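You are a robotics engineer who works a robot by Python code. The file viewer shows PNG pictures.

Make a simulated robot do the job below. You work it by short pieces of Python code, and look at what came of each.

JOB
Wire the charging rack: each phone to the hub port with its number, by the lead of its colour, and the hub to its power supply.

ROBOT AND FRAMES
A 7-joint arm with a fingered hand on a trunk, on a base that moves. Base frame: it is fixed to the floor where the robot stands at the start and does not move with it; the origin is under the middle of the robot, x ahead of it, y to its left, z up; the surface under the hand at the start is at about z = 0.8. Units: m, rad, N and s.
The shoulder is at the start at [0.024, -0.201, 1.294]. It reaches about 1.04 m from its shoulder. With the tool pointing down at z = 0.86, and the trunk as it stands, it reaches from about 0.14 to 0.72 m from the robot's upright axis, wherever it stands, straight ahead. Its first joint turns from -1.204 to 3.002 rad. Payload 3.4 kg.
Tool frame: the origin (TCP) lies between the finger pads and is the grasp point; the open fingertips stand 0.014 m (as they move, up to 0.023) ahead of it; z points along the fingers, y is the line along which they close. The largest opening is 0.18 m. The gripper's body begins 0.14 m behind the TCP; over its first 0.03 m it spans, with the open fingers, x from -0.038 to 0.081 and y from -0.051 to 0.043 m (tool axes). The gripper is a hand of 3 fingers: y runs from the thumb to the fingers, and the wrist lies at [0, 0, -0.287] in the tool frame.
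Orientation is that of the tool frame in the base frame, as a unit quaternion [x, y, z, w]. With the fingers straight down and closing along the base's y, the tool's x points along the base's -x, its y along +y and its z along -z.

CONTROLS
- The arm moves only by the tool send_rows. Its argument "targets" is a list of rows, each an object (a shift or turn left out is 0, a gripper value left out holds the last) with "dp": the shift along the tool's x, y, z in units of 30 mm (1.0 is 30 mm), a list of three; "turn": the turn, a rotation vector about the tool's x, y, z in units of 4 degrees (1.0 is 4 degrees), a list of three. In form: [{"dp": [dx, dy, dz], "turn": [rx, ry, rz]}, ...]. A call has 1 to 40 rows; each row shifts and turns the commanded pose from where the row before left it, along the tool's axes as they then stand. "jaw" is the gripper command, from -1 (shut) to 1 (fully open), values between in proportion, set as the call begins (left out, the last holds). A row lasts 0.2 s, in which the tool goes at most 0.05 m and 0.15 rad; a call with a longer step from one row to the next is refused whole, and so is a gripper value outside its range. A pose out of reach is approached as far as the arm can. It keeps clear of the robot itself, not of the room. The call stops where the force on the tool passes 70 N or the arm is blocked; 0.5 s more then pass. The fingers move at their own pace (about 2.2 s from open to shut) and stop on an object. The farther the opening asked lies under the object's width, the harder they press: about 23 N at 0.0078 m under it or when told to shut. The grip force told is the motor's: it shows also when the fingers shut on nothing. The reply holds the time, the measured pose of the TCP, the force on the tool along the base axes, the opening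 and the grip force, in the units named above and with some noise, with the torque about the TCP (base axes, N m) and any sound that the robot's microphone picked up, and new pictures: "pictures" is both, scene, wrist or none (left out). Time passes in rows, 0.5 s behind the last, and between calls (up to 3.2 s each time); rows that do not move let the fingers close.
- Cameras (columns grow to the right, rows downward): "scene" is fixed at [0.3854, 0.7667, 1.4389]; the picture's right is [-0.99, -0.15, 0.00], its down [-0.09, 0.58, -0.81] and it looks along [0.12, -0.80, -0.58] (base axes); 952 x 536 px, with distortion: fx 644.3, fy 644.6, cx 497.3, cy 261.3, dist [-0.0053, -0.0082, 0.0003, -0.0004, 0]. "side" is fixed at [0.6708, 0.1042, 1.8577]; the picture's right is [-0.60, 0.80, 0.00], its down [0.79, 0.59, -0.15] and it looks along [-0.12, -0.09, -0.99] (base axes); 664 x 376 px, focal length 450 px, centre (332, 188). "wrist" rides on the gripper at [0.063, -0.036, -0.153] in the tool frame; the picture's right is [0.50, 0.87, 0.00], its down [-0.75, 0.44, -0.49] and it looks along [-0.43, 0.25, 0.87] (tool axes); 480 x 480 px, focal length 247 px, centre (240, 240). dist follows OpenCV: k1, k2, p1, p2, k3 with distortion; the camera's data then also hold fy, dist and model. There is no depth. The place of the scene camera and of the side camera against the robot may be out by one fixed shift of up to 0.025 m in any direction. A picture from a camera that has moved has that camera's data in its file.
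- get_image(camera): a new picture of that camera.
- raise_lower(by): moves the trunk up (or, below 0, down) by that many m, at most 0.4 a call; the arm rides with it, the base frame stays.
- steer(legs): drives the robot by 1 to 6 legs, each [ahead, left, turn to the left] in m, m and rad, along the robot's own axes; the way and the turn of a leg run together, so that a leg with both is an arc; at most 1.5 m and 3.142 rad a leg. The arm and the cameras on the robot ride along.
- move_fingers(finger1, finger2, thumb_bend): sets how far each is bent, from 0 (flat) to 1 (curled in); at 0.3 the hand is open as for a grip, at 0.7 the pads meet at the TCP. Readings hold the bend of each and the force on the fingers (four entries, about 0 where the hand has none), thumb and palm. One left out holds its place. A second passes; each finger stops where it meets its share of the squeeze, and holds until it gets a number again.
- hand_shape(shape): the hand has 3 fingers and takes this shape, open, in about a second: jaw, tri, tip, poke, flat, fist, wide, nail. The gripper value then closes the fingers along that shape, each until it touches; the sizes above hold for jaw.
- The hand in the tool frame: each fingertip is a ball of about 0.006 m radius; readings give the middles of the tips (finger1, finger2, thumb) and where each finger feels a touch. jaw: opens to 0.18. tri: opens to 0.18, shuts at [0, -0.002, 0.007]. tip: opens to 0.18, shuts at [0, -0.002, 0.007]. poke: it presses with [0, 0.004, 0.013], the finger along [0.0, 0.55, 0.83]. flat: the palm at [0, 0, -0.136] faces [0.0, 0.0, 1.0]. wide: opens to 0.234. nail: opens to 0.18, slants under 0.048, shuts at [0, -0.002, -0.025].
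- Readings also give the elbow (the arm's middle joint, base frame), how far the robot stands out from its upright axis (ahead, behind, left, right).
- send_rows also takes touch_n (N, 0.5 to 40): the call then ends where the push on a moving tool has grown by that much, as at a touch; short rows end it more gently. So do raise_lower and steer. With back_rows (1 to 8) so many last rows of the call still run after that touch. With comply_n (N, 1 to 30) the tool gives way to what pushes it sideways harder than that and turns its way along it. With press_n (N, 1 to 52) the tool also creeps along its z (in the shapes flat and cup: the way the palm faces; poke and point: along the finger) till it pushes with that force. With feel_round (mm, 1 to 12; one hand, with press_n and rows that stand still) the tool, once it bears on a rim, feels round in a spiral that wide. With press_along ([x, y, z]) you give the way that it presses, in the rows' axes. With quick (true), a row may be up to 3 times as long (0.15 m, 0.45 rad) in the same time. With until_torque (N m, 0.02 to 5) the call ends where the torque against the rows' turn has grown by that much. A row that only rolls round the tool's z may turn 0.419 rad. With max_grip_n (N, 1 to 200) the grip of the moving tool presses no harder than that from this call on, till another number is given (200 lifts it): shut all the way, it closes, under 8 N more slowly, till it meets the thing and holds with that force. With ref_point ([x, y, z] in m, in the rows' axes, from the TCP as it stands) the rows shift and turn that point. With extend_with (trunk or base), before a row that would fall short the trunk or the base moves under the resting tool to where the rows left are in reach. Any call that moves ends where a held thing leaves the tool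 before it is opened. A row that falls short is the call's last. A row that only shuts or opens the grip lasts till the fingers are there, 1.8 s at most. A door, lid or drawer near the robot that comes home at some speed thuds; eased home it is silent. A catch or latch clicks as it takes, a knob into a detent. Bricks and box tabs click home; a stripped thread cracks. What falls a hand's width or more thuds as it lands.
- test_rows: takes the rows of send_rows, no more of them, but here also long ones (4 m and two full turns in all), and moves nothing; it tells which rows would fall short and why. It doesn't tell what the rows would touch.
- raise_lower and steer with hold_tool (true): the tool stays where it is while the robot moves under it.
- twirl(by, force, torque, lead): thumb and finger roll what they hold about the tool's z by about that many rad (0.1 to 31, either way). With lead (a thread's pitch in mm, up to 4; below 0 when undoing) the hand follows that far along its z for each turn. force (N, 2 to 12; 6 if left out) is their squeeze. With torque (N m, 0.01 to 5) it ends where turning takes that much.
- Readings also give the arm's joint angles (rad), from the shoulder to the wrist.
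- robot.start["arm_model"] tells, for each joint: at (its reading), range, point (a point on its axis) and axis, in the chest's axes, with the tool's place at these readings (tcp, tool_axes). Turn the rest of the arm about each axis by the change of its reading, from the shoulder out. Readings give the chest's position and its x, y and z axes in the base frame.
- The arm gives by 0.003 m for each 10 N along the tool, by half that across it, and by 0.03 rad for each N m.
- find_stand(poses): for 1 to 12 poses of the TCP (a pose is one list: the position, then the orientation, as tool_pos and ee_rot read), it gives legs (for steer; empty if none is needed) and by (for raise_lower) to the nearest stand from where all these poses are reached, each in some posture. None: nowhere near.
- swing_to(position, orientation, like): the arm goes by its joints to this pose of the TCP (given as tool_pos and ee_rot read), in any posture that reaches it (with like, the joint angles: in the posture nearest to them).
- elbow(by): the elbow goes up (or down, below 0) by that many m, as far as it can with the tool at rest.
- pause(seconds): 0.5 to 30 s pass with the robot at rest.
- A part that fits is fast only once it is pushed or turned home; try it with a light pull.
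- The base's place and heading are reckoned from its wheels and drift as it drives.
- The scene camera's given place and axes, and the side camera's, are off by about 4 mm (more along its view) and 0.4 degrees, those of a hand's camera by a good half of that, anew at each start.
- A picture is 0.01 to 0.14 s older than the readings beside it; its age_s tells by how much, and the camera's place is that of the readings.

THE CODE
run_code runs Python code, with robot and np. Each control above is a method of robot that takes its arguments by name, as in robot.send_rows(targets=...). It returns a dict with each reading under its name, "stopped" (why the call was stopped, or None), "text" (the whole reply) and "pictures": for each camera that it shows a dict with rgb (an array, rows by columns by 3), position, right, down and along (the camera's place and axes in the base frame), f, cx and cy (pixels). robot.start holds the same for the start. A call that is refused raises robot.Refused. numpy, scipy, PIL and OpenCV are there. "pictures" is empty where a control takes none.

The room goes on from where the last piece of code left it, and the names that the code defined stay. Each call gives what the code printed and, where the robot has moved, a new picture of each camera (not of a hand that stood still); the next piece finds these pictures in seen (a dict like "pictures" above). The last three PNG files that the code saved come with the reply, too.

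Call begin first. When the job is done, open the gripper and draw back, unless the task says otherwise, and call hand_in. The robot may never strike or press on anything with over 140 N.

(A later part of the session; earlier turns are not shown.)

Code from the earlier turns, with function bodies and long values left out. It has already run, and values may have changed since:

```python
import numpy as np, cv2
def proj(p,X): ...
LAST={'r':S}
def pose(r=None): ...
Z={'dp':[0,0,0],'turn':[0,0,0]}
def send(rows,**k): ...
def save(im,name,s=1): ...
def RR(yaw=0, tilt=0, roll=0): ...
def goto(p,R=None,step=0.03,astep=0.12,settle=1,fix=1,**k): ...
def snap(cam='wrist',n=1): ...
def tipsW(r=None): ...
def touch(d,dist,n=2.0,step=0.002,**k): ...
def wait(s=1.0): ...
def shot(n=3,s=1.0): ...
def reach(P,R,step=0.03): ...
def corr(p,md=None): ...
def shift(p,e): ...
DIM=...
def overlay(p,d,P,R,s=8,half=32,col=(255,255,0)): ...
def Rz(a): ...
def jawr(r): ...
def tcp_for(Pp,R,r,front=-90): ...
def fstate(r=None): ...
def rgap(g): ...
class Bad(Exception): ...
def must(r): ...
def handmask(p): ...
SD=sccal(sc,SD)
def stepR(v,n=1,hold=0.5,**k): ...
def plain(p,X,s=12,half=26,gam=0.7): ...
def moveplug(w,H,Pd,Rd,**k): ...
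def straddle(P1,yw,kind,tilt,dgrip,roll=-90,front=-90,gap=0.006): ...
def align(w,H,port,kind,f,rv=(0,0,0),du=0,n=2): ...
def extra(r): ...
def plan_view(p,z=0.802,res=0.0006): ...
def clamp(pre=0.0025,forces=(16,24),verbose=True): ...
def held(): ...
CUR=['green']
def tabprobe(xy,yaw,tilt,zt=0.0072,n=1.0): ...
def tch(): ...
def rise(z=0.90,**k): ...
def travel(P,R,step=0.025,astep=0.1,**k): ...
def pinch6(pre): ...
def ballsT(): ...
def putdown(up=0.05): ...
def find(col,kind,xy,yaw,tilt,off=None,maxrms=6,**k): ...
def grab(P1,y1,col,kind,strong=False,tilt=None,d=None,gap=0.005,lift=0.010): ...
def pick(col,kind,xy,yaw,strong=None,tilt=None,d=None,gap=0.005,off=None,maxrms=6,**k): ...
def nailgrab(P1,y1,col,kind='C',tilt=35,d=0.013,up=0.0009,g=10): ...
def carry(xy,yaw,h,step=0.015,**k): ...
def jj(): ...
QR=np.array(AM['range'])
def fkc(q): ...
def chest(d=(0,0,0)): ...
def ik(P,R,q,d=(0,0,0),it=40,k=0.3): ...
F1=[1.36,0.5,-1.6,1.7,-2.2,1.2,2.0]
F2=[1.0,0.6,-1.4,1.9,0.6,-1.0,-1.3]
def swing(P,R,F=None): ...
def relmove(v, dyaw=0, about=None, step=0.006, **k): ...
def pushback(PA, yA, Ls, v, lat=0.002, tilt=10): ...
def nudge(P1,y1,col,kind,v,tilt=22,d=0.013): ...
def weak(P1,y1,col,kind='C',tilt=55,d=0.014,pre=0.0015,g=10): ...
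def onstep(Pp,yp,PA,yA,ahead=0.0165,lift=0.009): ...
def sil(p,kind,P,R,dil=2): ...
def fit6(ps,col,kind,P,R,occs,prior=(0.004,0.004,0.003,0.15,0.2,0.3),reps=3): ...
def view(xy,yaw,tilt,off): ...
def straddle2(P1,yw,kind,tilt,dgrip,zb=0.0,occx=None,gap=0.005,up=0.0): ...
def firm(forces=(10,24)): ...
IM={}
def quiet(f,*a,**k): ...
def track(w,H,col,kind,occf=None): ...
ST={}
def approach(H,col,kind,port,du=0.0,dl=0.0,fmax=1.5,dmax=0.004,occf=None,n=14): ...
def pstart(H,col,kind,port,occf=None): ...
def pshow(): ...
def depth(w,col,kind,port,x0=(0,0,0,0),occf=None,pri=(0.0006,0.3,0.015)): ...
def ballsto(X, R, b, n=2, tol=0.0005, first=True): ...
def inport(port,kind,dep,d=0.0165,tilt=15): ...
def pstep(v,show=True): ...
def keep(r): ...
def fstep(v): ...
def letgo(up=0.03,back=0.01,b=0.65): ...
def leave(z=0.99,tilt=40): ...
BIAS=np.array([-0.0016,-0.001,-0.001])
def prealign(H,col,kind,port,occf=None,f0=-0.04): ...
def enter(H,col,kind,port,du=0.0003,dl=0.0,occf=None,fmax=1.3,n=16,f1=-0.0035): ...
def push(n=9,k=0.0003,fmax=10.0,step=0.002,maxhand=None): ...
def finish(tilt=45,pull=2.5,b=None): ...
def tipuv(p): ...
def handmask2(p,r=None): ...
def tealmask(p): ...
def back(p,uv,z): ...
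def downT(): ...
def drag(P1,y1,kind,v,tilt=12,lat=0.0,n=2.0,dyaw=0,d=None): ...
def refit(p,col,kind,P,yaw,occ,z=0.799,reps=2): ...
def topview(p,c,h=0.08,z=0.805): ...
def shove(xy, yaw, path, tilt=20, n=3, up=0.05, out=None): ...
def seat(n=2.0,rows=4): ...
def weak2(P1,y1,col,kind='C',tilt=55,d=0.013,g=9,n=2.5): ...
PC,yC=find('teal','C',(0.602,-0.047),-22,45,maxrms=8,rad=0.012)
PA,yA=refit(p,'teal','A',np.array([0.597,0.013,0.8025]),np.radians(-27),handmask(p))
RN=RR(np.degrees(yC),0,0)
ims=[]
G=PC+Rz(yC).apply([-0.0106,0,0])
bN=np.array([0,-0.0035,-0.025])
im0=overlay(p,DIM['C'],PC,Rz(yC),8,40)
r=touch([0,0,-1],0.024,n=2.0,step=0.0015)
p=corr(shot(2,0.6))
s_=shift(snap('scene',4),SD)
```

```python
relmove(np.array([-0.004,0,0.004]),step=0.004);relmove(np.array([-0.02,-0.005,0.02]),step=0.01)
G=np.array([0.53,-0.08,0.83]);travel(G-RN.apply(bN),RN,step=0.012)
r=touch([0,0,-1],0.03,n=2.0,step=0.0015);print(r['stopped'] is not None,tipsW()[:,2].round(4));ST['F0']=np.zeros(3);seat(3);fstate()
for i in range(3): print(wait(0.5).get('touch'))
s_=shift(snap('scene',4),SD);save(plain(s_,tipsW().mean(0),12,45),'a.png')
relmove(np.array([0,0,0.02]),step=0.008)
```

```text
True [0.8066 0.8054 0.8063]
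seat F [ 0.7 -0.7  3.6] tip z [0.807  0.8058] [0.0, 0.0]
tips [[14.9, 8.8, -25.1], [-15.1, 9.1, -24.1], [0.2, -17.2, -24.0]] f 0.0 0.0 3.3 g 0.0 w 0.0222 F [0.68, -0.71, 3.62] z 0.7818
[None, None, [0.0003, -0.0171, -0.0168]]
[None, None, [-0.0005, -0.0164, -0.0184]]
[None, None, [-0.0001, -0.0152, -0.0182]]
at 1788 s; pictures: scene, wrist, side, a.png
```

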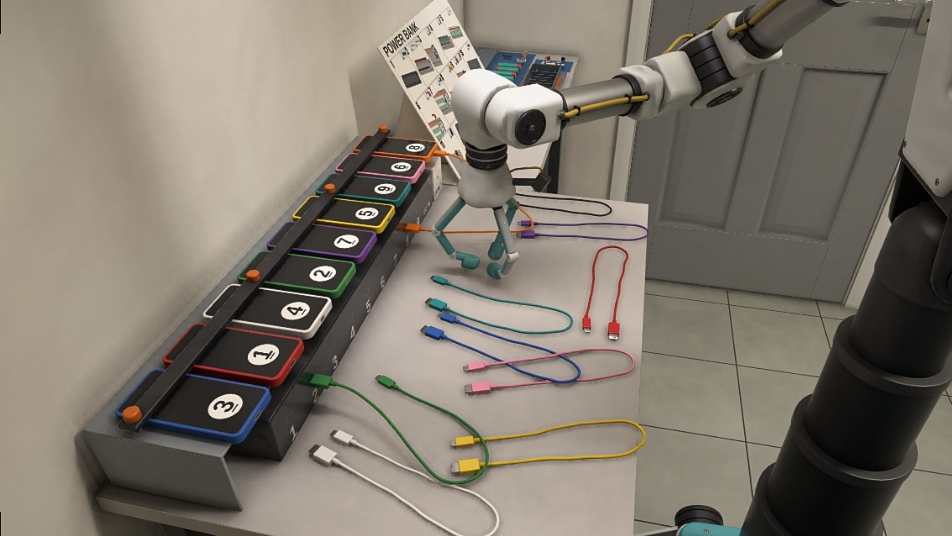

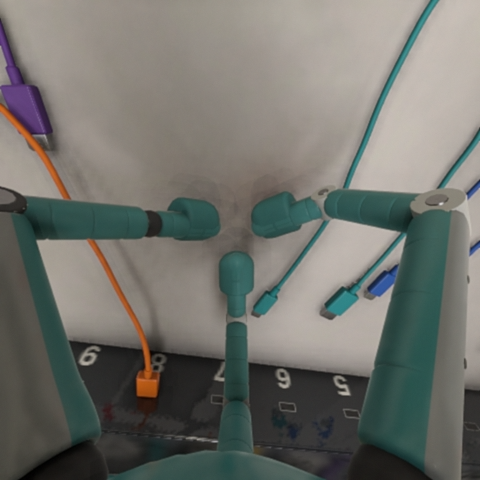

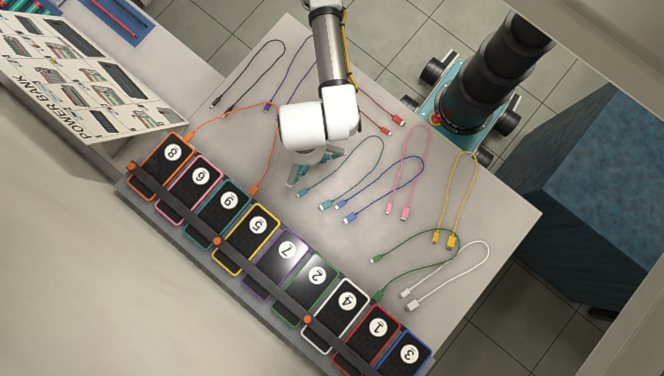

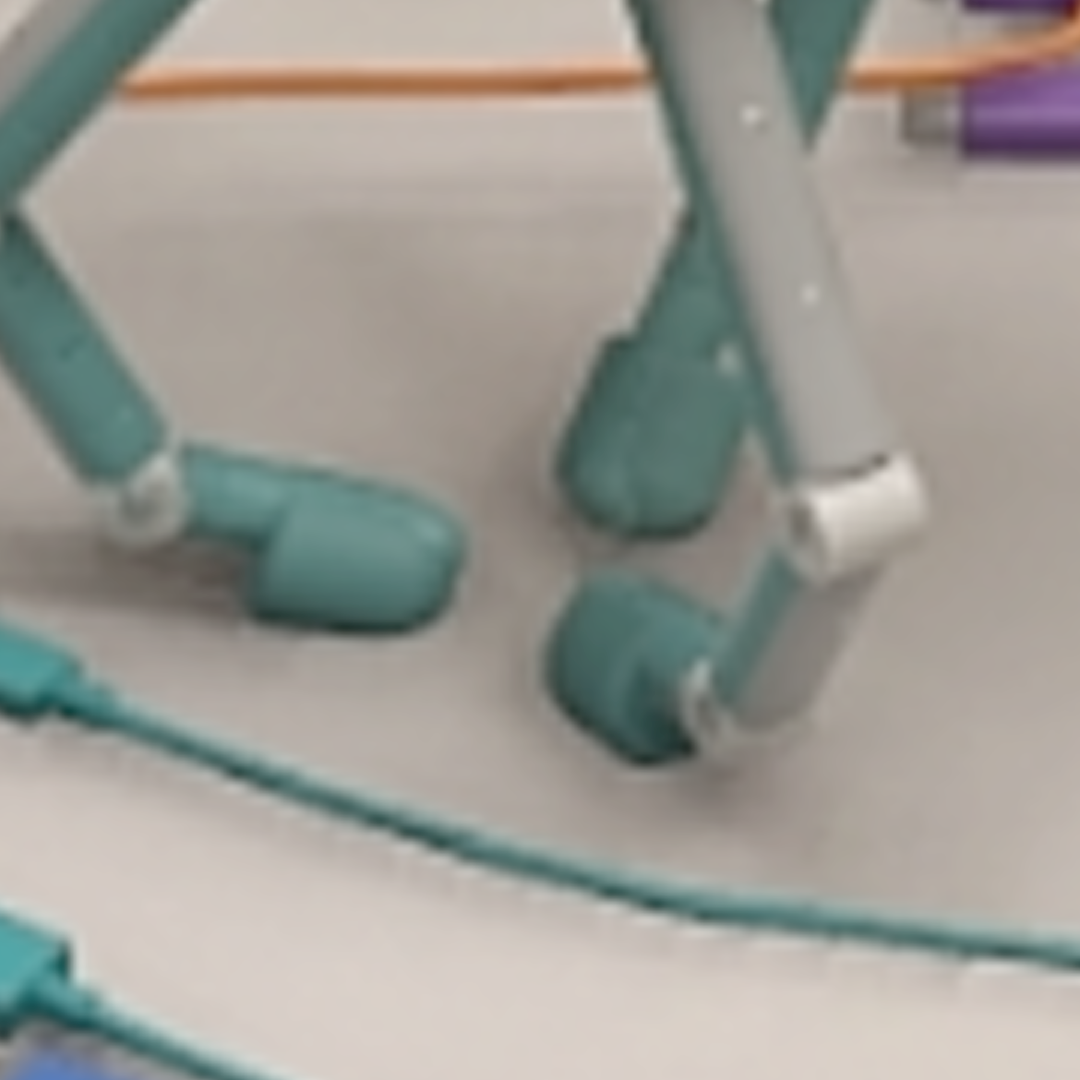

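```python
def nailR(yw,side):
    # side=+1: the single finger on the left (roll -60); -1: the thumb on the right (roll 0)
    R=RR(np.degrees(yw),0,-60 if side>0 else 0);e=np.array([-0.866,0.5,0]) if side>0 else np.array([0,-1.,0])
    return R,e*0.0035+[0,0,-0.025]
def nailmask(p):
    P,R=p['tool'];T=np.array(p['r']['fingertips']);m=np.zeros((480,480),np.uint8)
    for t,a in zip(T,(30,150,-90)):
        e=np.array([np.cos(np.radians(a)),np.sin(np.radians(a)),0]);ez=np.array([0,0,1.])
        j1=t+0.042*e-0.009*ez;j2=e*0.078-0.075*ez
        for A,B,ra in[(t+0.005*e+0.004*ez,t+0.02*e+0.002*ez,0.0105),(t,j1,0.0068),(j1,j2,0.008)]:
            for s in np.linspace(0,1,12):
                X=P+R.apply(A+(B-A)*s);z=(X-p['position'])@p['along']
                if z>0.02: cv2.circle(m,tuple(np.round(proj(p,X)).astype(int).tolist()),int(ra*p['f']/z*1.05+1),1,-1)
    return m
RN,bN=nailR(yC,1);G=PC+Rz(yC).apply([-0.0106,0,0]);G[2]=0.81
travel(np.array([0.55,-0.06,0.865])-RN.apply(bN),RN,step=0.012);jj()
travel(G+[0,0,0.035]-RN.apply(bN),RN,step=0.012)
travel(G+[0,0,0.012]-RN.apply(bN),RN,step=0.006,touch_n=2)
p=corr(shot(2,0.6));P2,y2=refit(p,'teal','C',PC,yC,nailmask(p));print(Rz(-yC).apply(P2-PC)*1000,tipsW())
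m=nailmask(p);q_=dict(p);q_['rgb']=p['rgb'].copy();cs,_=cv2.findContours(m,cv2.RETR_LIST,cv2.CHAIN_APPROX_NONE);cv2.drawContours(q_['rgb'],cs,-1,(255,0,0),1)
save(np.hstack([overlay(q_,DIM['C'],P2,Rz(y2),8,40),plain(shift(snap('scene',4),SD),G,8,40)]),'a.png')
```

```text
q [0.67, 0.72, -1.02, 1.8, 0.92, -1.6, -1.35] elbow [0.25, -0.27, 1.14]
refit teal C [ 0.6101 -0.0476] -22.0 rms 2.7
[-0.1661 -1.119   0.    ] [[ 0.5824 -0.0482  0.8227]
 [ 0.6058 -0.0294  0.8218]
 [ 0.6102 -0.0595  0.8234]]
at 1794 s; pictures: scene, wrist, side, a.png
```

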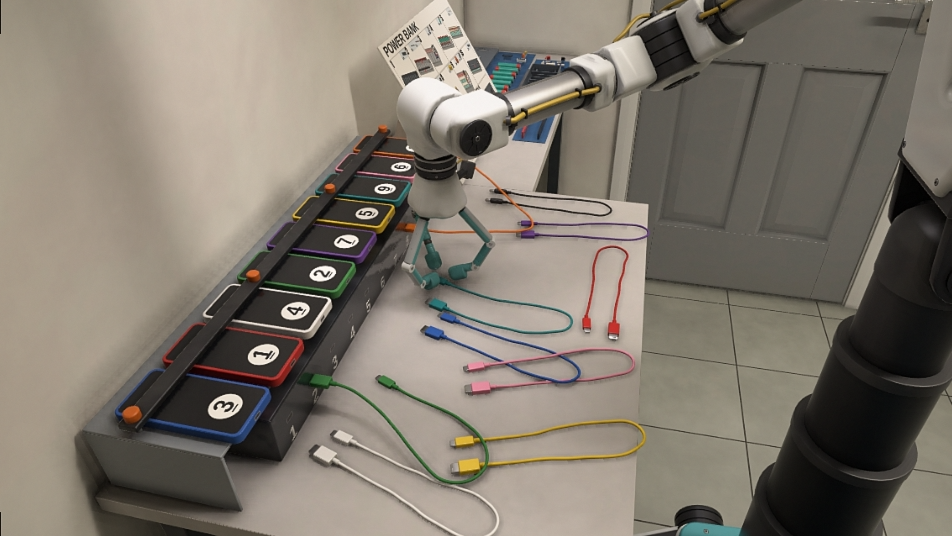

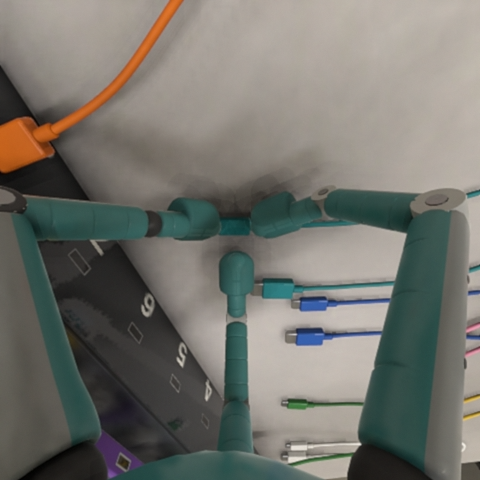

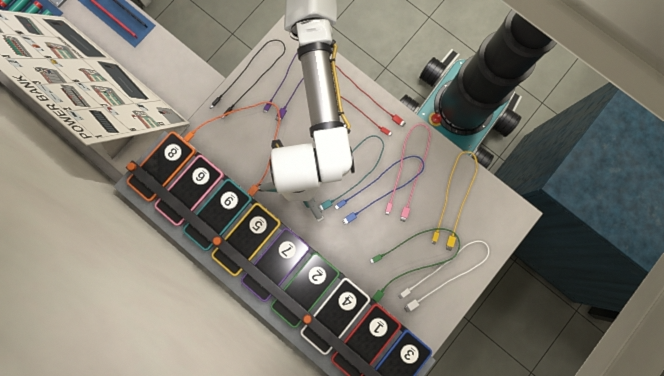

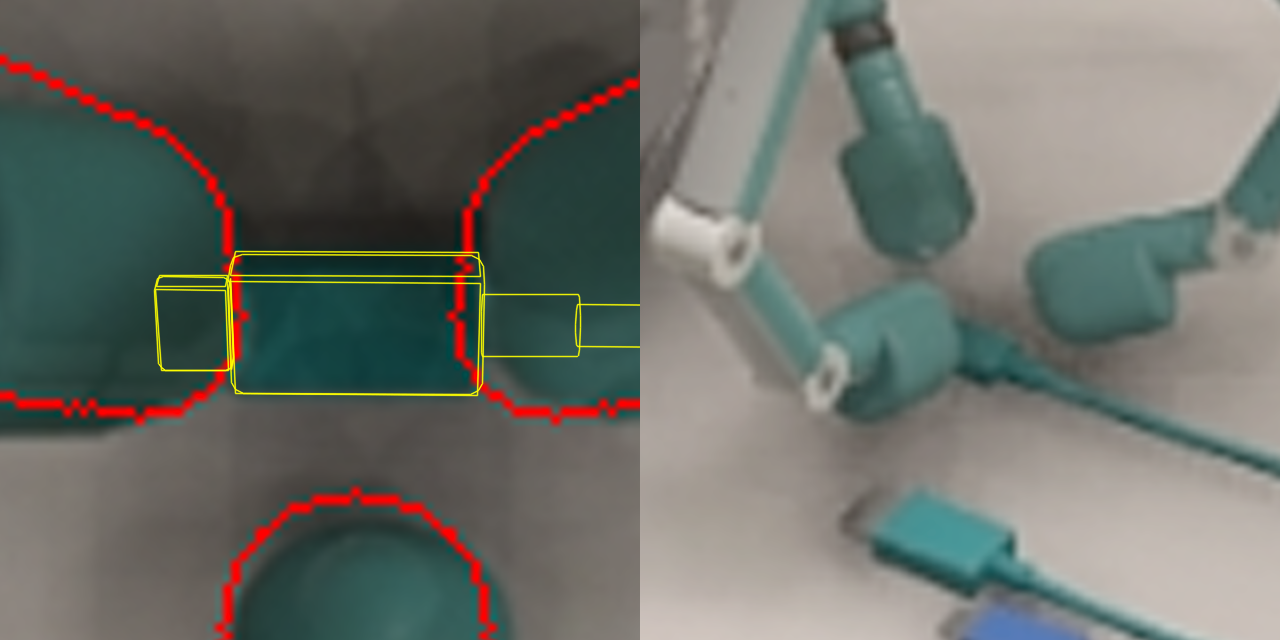

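```python
r=touch([0,0,-1],0.022,n=1.5,step=0.0015);print(r['stopped'] is not None,tipsW()[:,2].round(4),r.get('touch'))
assert tipsW()[:,2].min()<0.809
send([Z]*3,press_n=3);fstate()
send([Z]*6,jaw=-1,max_grip_n=5,press_n=3);fstate();wait(0.5);fstate();print(LAST['r'].get('touch'),tipsW()[:,2].round(4))
p0=corr(shot(2,0.5))
relmove(np.array([0,0,0.008]),step=0.008);wait(1);fstate();print(LAST['r'].get('touch'),tipsW()[:,2].round(4))
p=corr(shot(2,0.5));s_=shift(snap('scene',4),SD);X=tipsW().mean(0)
save(np.hstack([plain(p0,X,8,40),plain(p,X,8,40),plain(s_,X,10,32)]),'a.png')
```

```text
True [0.8078 0.8068 0.8086] [None, None, [0.001, -0.0158, -0.0182]]
tips [[14.9, 8.8, -25.1], [-15.1, 9.1, -24.1], [0.1, -17.3, -25.6]] f 0.0 0.0 3.1 g 0.0 w 0.0218 F [0.42, -0.24, 2.61] z 0.7828
tips [[12.0, 6.1, -25.5], [-13.6, 6.7, -25.9], [-0.2, -12.0, -25.9]] f 4.1 4.6 3.0 g 5.6 w 0.0158 F [0.08, -0.18, 1.81] z 0.7806
tips [[12.0, 6.1, -25.5], [-13.6, 6.7, -25.9], [-0.2, -12.0, -25.9]] f 4.1 4.6 3.0 g 5.4 w 0.0157 F [-0.15, -0.71, 3.38] z 0.7806
[[0.0069, 0.0068, -0.0224], [-0.0097, 0.0038, -0.0244], [-0.0017, -0.0096, -0.0228]] [0.806  0.8065 0.8066]
tips [[11.1, 6.4, -25.4], [-13.6, 6.7, -25.9], [-0.2, -12.0, -25.9]] f 4.3 4.9 1.6 g 4.7 w 0.0154 F [-0.1, -0.07, -0.15] z 0.7879
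[[0.007, 0.0065, -0.0233], [-0.0098, 0.0041, -0.025], [-0.0035, -0.0094, -0.0251]] [0.8132 0.8138 0.8139]
at 1803 s; pictures: scene, wrist, side, a.png
```

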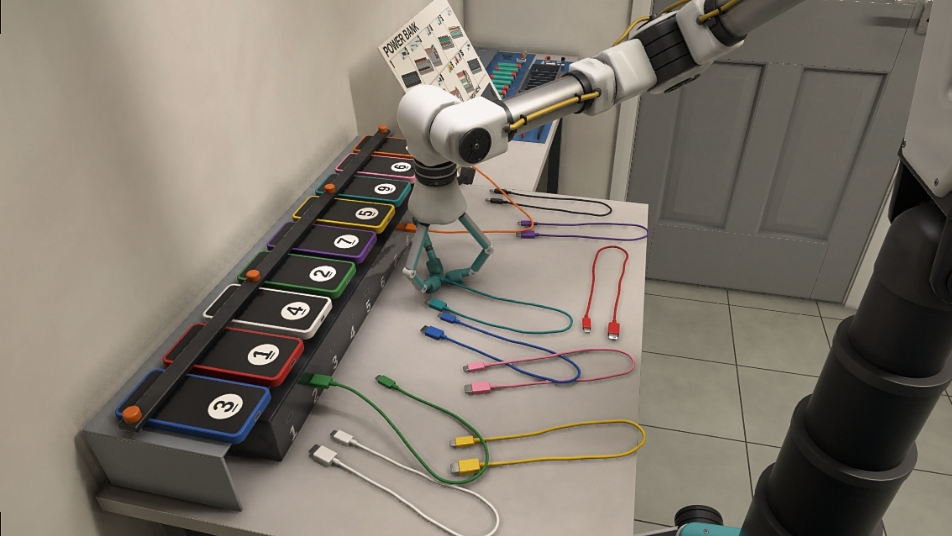

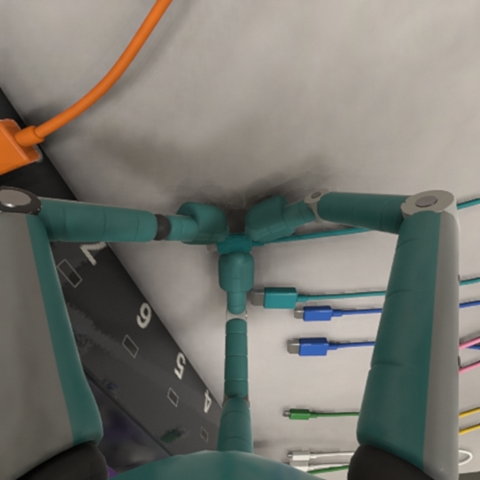

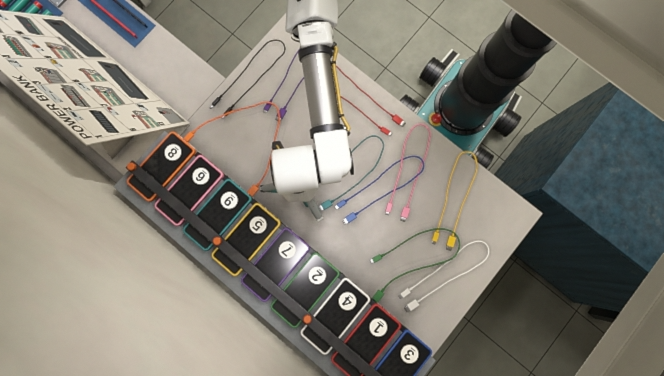

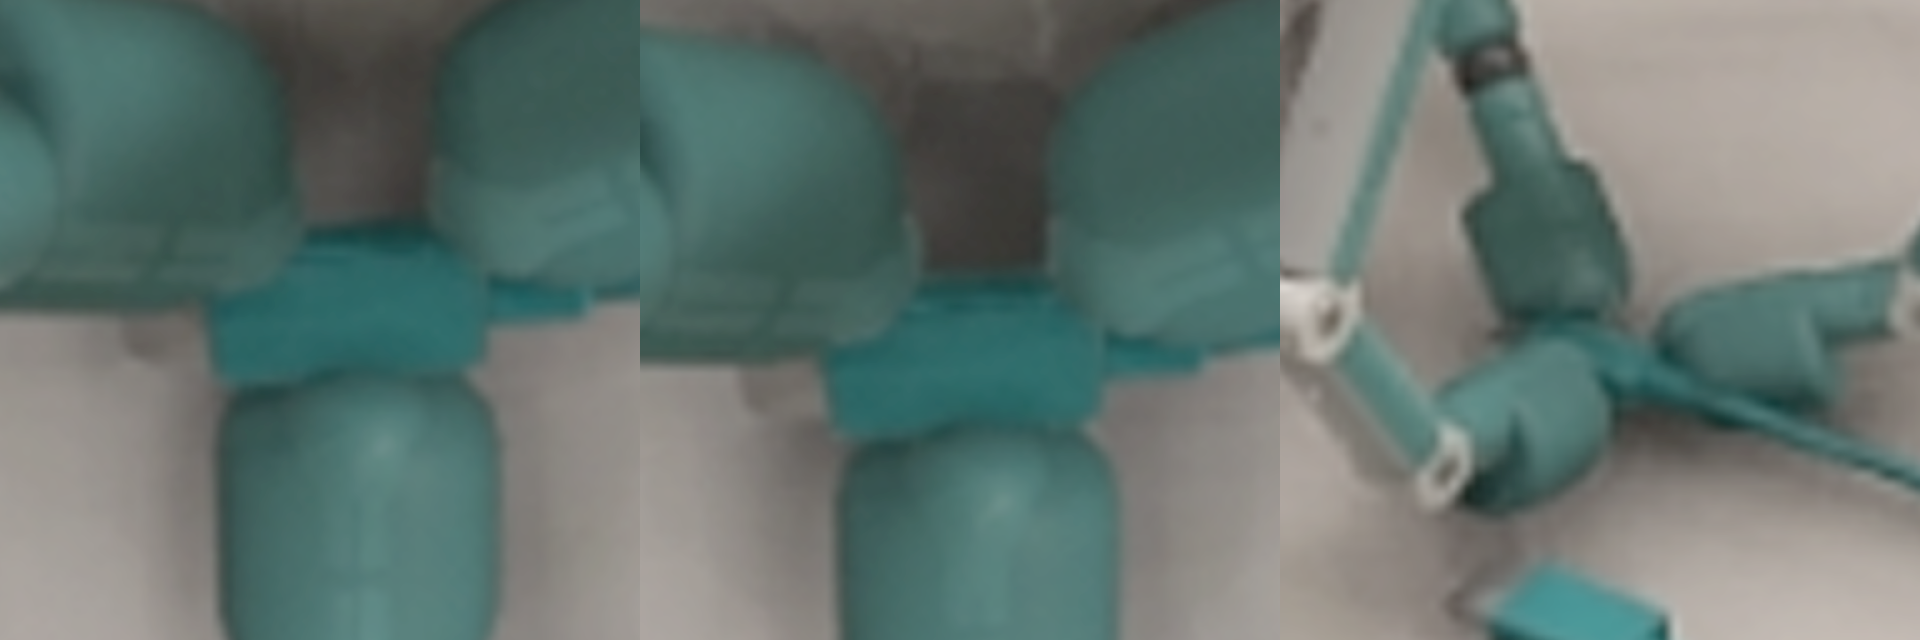

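```python
wait(3);fstate();print(LAST['r'].get('touch'))
p=corr(shot(3,0.5));s_=shift(snap('scene',4),SD)
zc=tipsW()[:,2].mean()-0.0037
P2,R2=fit6([p],'teal','C',np.r_[PC[:2],zc],Rz(yC),[nailmask(p)],prior=(0.003,0.003,0.0005,0.05,0.05,0.3))
save(np.hstack([overlay(p,DIM['C'],P2,R2,10,32),overlay(s_,DIM['C'],P2,R2,16,20)]),'a.png')
```

```text
tips [[12.2, 7.9, -25.1], [-13.6, 6.7, -25.9], [-0.2, -12.0, -25.9]] f 3.5 4.8 1.9 g 5.1 w 0.0151 F [-0.15, -0.07, 0.02] z 0.7878
[[0.0065, 0.0065, -0.0242], [-0.0092, 0.0039, -0.0241], [-0.0042, -0.0089, -0.0243]]
pose [ 0.6128 -0.0431  0.8097] yaw,pitch(down),roll [-17.3  -0.6   0.3] rms 4.6
at 1806 s; pictures: scene, wrist, side, a.png
```

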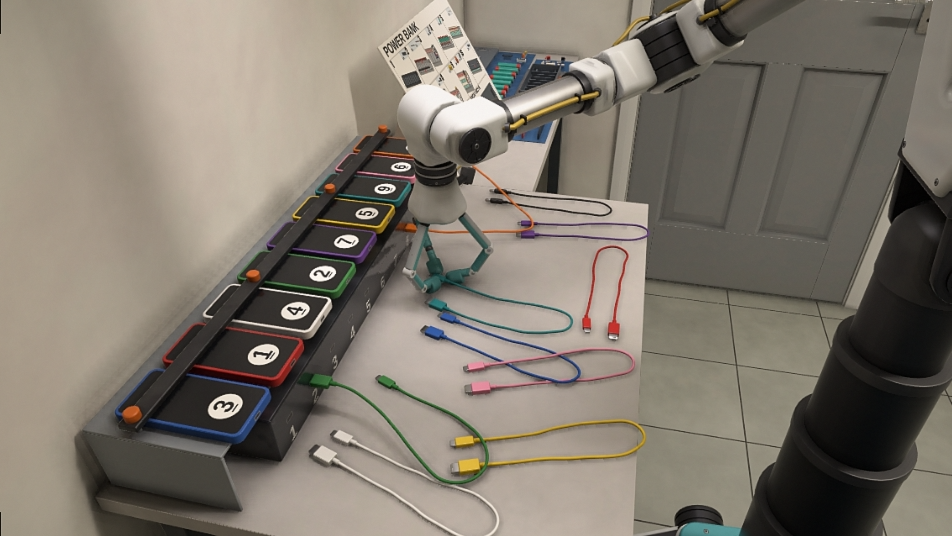

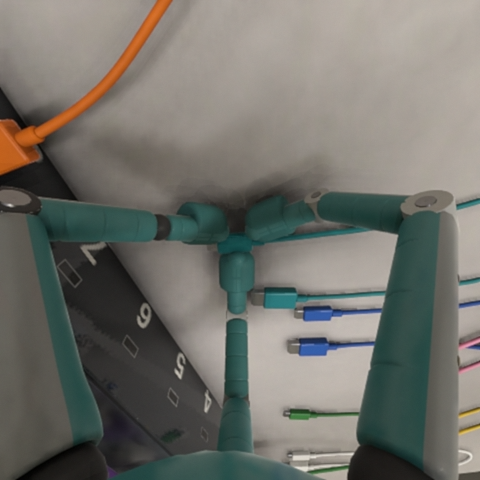

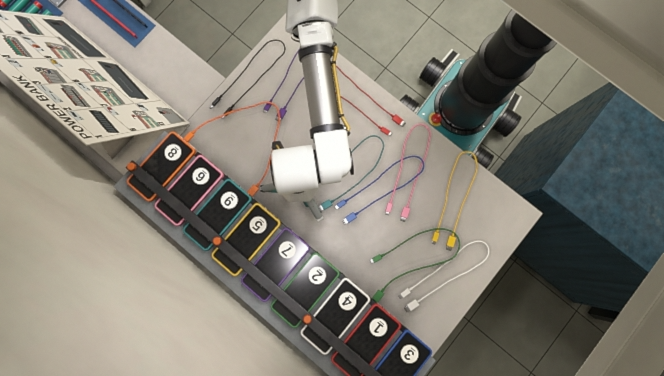

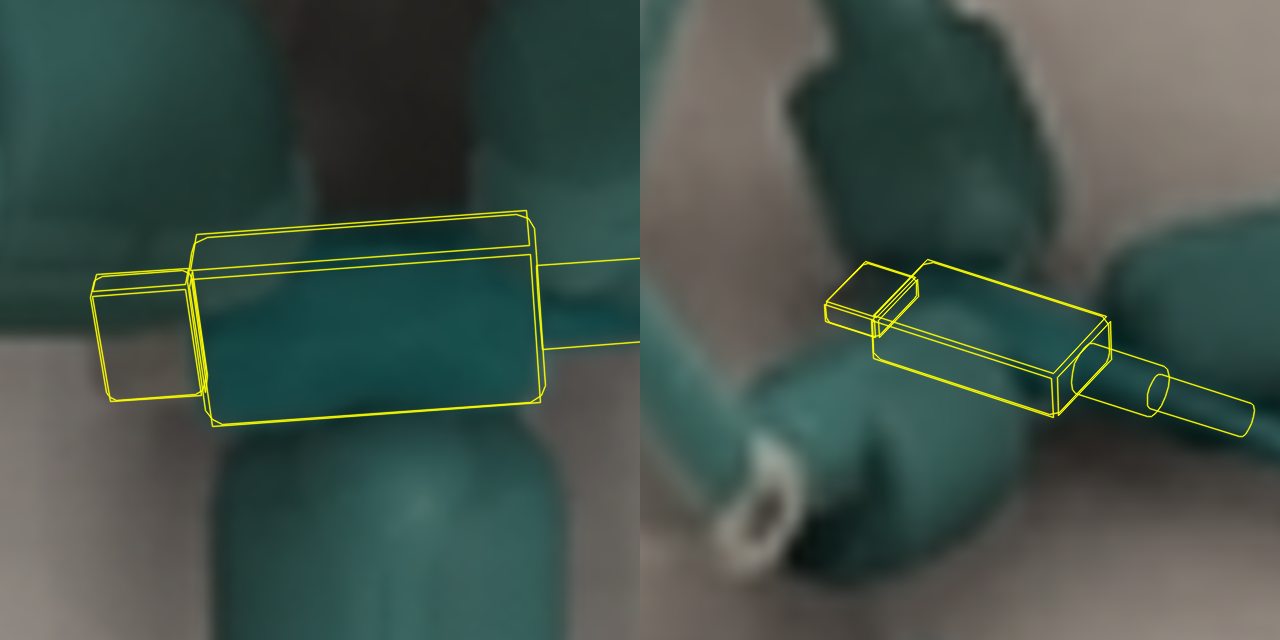

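```python
PA2,yA2=refit(p,'teal','A',PA,yA,nailmask(p))
def heldN():
    ff=LAST['r']['finger forces']
    if sorted([ff[0],ff[1],ff[4]])[1]<1.2: raise Bad('plug lost')
def nailstep(P2,y2,PA,yA,ahead=0.0165,h=0.8215):
    relmove(np.array([0,0,h-tipsW()[:,2].mean()]),step=0.004);heldN()
    T=PA+Rz(yA).apply([ahead,0,0]);v=T-P2;v[2]=0
    relmove(v,yA-y2,P2,step=0.008);heldN();fstate()
    return T
yP=R2.as_euler('ZYX')[0]
T=nailstep(P2,yP,PA2,yA2)
p=corr(shot(3,0.5));s_=shift(snap('scene',4),SD);zc=tipsW()[:,2].mean()-0.0037
save(np.hstack([overlay(p,DIM['C'],np.r_[T[:2],zc],Rz(yA2),10,32),overlay(p,DIM['A'],PA2,Rz(yA2),10,32),plain(s_,np.r_[T[:2],zc],16,20)]),'a.png')
```

```text
refit teal A [0.6025 0.0159] -21.6 rms 8.9
tips [[12.2, 7.9, -25.1], [-13.6, 6.7, -25.9], [-0.2, -12.0, -25.9]] f 4.0 4.5 1.5 g 5.0 w 0.015 F [0.5, 0.4, 0.3] z 0.7964
at 1809 s; pictures: scene, wrist, side, a.png
```

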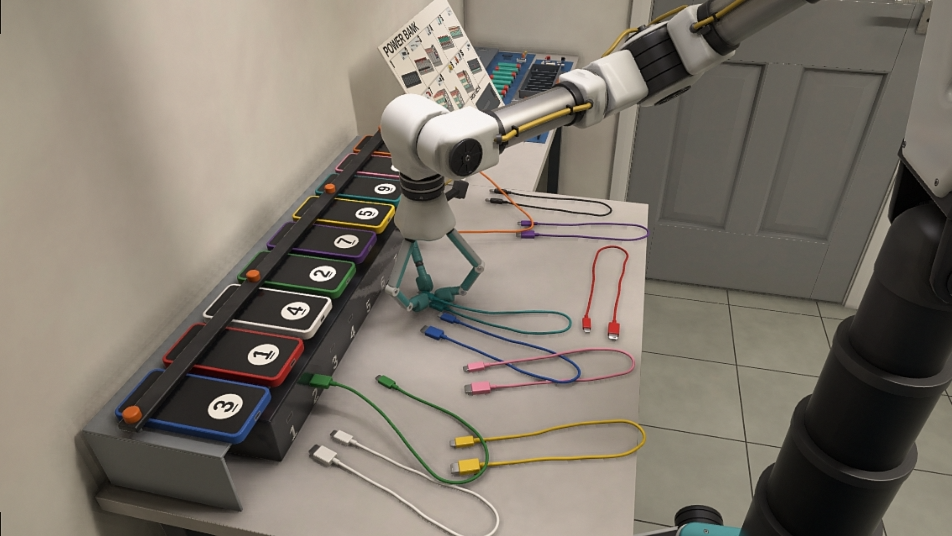

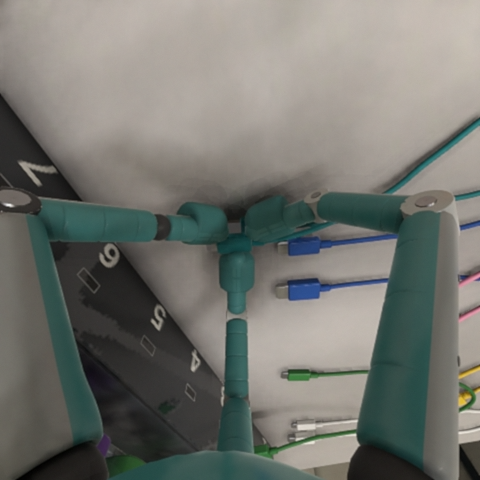

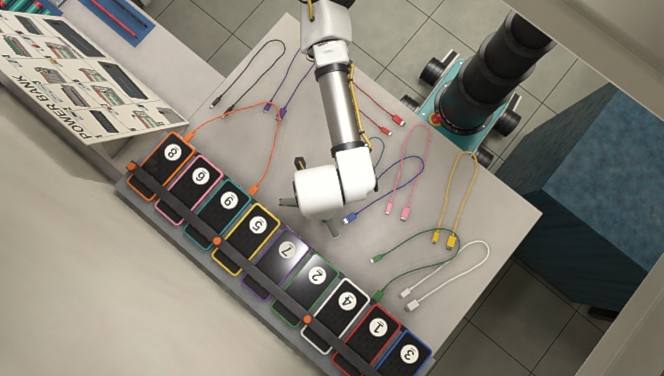

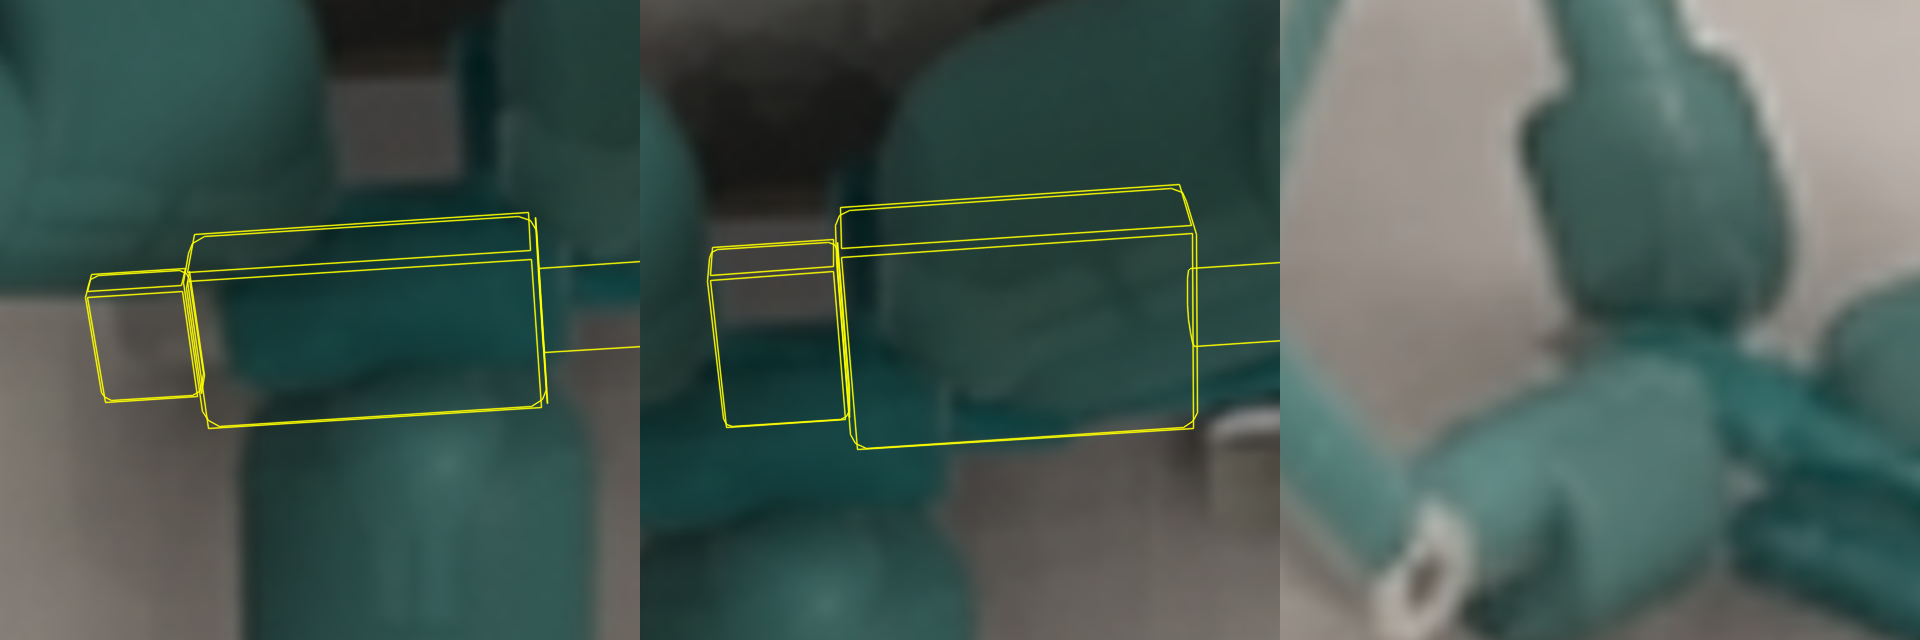

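```python
relmove(Rz(yA2).apply([0.001,0.0005,0]))
def nailrelease():
    r=touch([0,0,-1],0.012,n=0.8,step=0.001);print('on step',r['stopped'] is not None,tipsW()[:,2].round(4));fstate()
    send([Z]*5,jaw=-0.72);fstate()
    P,R=pose();goto(P+[0,0,0.012],R,fix=0,step=0.004);P,R=pose();goto(P+[-0.03,0,0.035],R,fix=0,step=0.012)
nailrelease()
def tojaw():
    send([Z],max_grip_n=30);keep(robot.hand_shape(shape='jaw'));send([Z]*10,jaw=jawr(0.021))
P,R=pose();travel(P+[-0.06,0,0.06],R,step=0.02)
tojaw()
travel(np.r_[T[:2],0.8]+Rz(yA2).apply([-0.06,0.055,0.10]),RR(np.degrees(yA2),45,-90),step=0.02)
p=view(T[:2],np.degrees(yA2),45,(-0.05,0.055,0.06));s_=shift(snap('scene',5),SD)
save(np.hstack([topview(p,PA2[:2],0.06,0.811),plain(s_,PA2,16,20)]),'a.png')
```

```text
on step True [0.815  0.8141 0.8147]
tips [[12.5, 6.8, -26.2], [-12.4, 6.6, -25.3], [-0.2, -12.0, -25.9]] f 3.5 4.3 1.5 g 5.0 w 0.0151 F [0.2, 0.3, 1.2] z 0.7888
tips [[16.2, 10.3, -24.7], [-16.0, 9.6, -25.4], [-0.2, -19.3, -24.5]] f 0.1 0.0 0.0 g 0.1 w 0.0249 F [0.13, -0.05, 0.02] z 0.789
at 1828 s; pictures: scene, wrist, side, a.png
```

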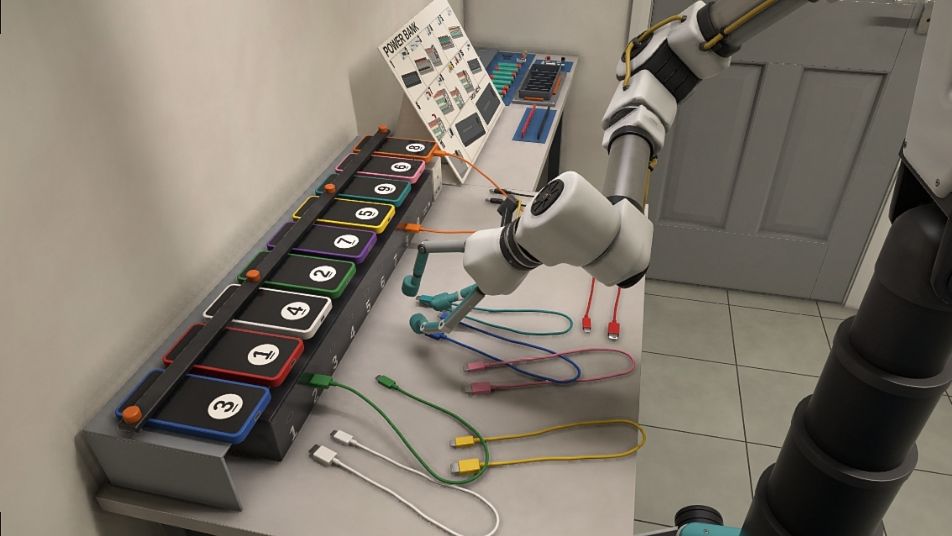

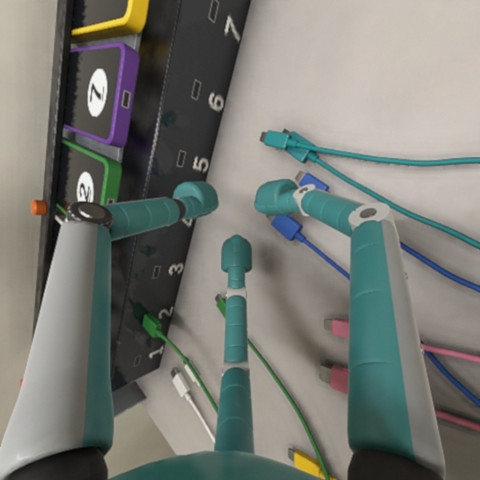

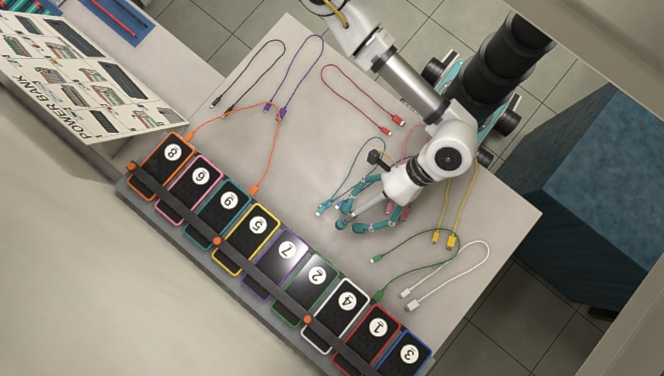

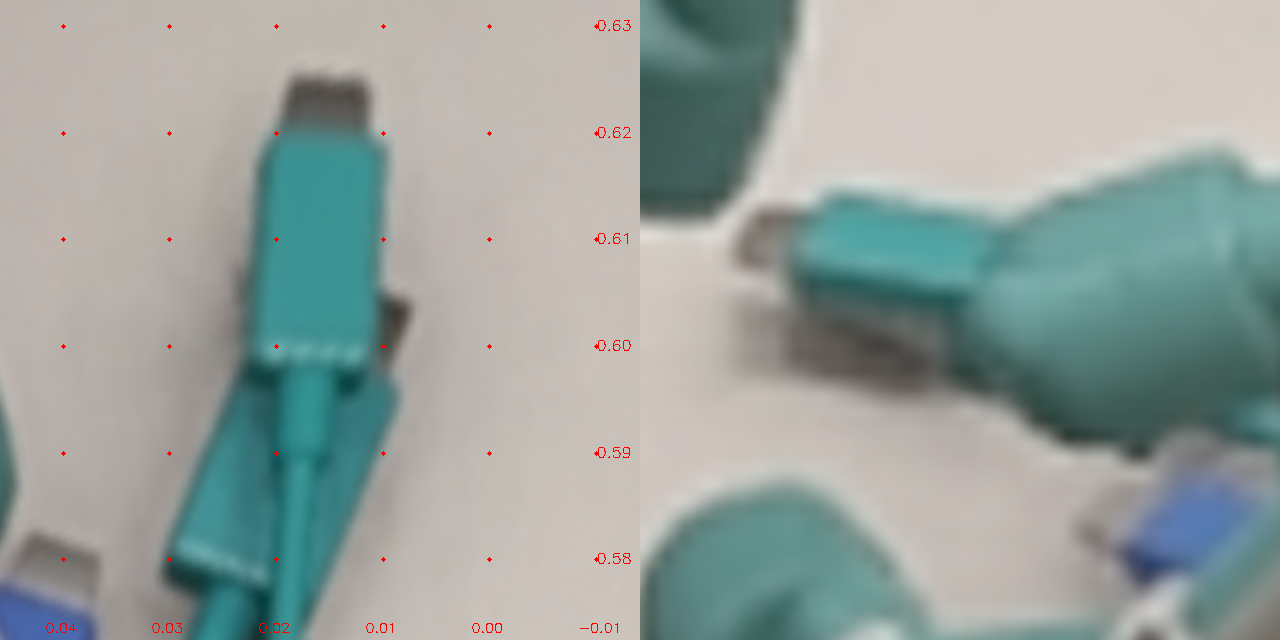

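```python
PA,yA=refit(p,'teal','A',PA2,yA2,np.maximum(handmask(p),sil(p,'C',np.array([0.620,0.0155,0.809]),Rz(-0.04),2)))
occA=lambda q:(sil(q,'A',PA,Rz(yA),1)&(1-sil(q,'C',PC,Rz(yC),0))).astype(np.uint8)
PC=np.array([0.620,0.0155,0.809]);yC=-0.04
PC,yC=refit(p,'teal','C',PC,yC,np.maximum(handmask(p),sil(p,'A',PA,Rz(yA),1)),z=0.806)
def straddle3(P1,yw,col,kind,tilt,dgrip,zb=0.0,occx=None,gap=0.005,up=0.0,zt=None):
    d=DIM[kind];r0=rgap(d['W']);R=RR(np.degrees(yw),tilt,-90);G=P1+Rz(yw).apply([-dgrip,0,0]);G[2]=0.808;CUR[0]=col
    travel(tcp_for(G+[0,0,0.035],R,r0),R,step=0.015,jaw=jawr(rgap(d['W']+gap)),max_grip_n=20)
    must(goto(tcp_for(G+[0,0,0.016+zb],R,r0),R,fix=0,step=0.006))
    p=corr(shot(2,0.7));occ=handmask(p)
    if occx: occ=np.maximum(occ,occx(p))
    P2,y2=refit(p,col,kind,P1,yw,occ,z=0.799+zb,reps=3)
    T=tipsW();c=(T[0]+T[1])/2+R.apply([BIAS[0]*0.6,0,0]);e=Rz(-yw).apply(P2+Rz(y2).apply([-dgrip,0,0])-c);e[0]-=0.5*(rgap(d['W']+gap)-r0)*np.cos(np.radians(tilt));e[2]=0
    print('recheck',(e*1000).round(1),round(np.degrees(y2-yw),1));IM['re']=overlay(p,d,P2,Rz(y2),8,40)
    if np.abs(e).max()<0.004 and abs(y2-yw)<0.09: relmove(Rz(yw).apply(e)*0.8)
    r=touch([0,0,-1],0.024+zb,n=1.5,step=0.0015);T=tipsW();print('down',r['stopped'] is not None,T[:,2].round(4))
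    if T[:2,2].min()>0.8105: raise Bad('touched high')
    if up: stepR([0,0,up],hold=0)
straddle3(PC,yC,'teal','C',45,0.0135,zb=0.0068,occx=lambda q:sil(q,'A',PA,Rz(yA),1),up=0.001)
fstate();p=corr(shot(2,0.5));save(np.hstack([IM['re'],overlay(p,DIM['C'],PC,Rz(yC),8,40)]),'a.png')
```

```text
refit teal A [0.6018 0.0139] -22.1 rms 12.9
refit teal C [0.6197 0.0152] -4.9 rms 2.2
refit teal C [0.619  0.0147] -3.8 rms 4.9
recheck [0.2 0.1 0. ] 1.1
down True [0.8117 0.8107 0.8284]
Traceback (most recent call last):
  File "code167", line 18, in <module>
    straddle3(PC,yC,'teal','C',45,0.0135,zb=0.0068,occx=lambda q:sil(q,'A',PA,Rz(yA),1),up=0.001)
    ~~~~~~~~~^^^^^^^^^^^^^^^^^^^^^^^^^^^^^^^^^^^^^^^^^^^^^^^^^^^^^^^^^^^^^^^^^^^^^^^^^^^^^^^^^^^^
  File "code167", line 16, in straddle3
    if T[:2,2].min()>0.8105: raise Bad('touched high')
                             ^^^^^^^^^^^^^^^^^^^^^^^^^
Bad: touched high
at 1836 s; pictures: scene, wrist, side
```

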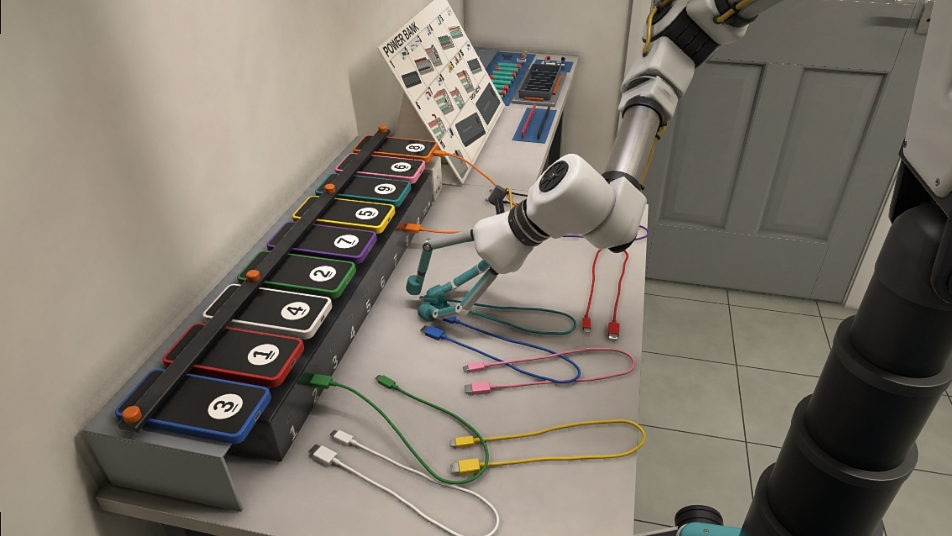

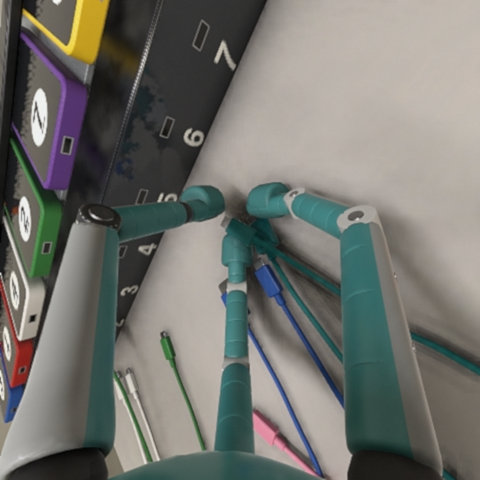

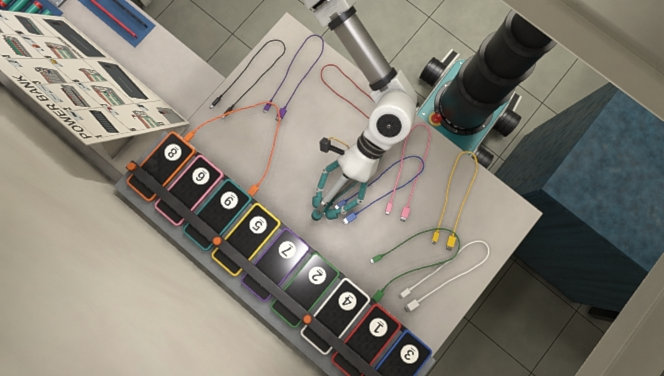

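```python
wait(0.5);fstate();print(LAST['r'].get('touch'))
p=corr(shot(2,0.5));s_=shift(snap('scene',4),SD);save(np.hstack([IM['re'],overlay(p,DIM['C'],PC,Rz(yC),8,40),plain(p,PC-[0.008,0,0],8,40)]),'a.png')
P,R=pose();tt=LAST['r'].get('touch') or []
print([None if t is None else (P+R.apply(t)).round(4) for t in tt],tipsW())
```

```text
tips [[13.3, 8.9, 7.0], [-14.4, 8.1, 6.9], [0.6, -16.4, 6.4]] f 0.1 0.1 0.0 g 0.0 w 0.0193 F [0.06, -0.05, -0.12] z 0.8208
None
[] [[0.6048 0.0027 0.8101]
 [0.6075 0.031  0.8103]
 [0.623  0.0144 0.828 ]]
at 1837 s; pictures: scene, wrist, side, a.png
```

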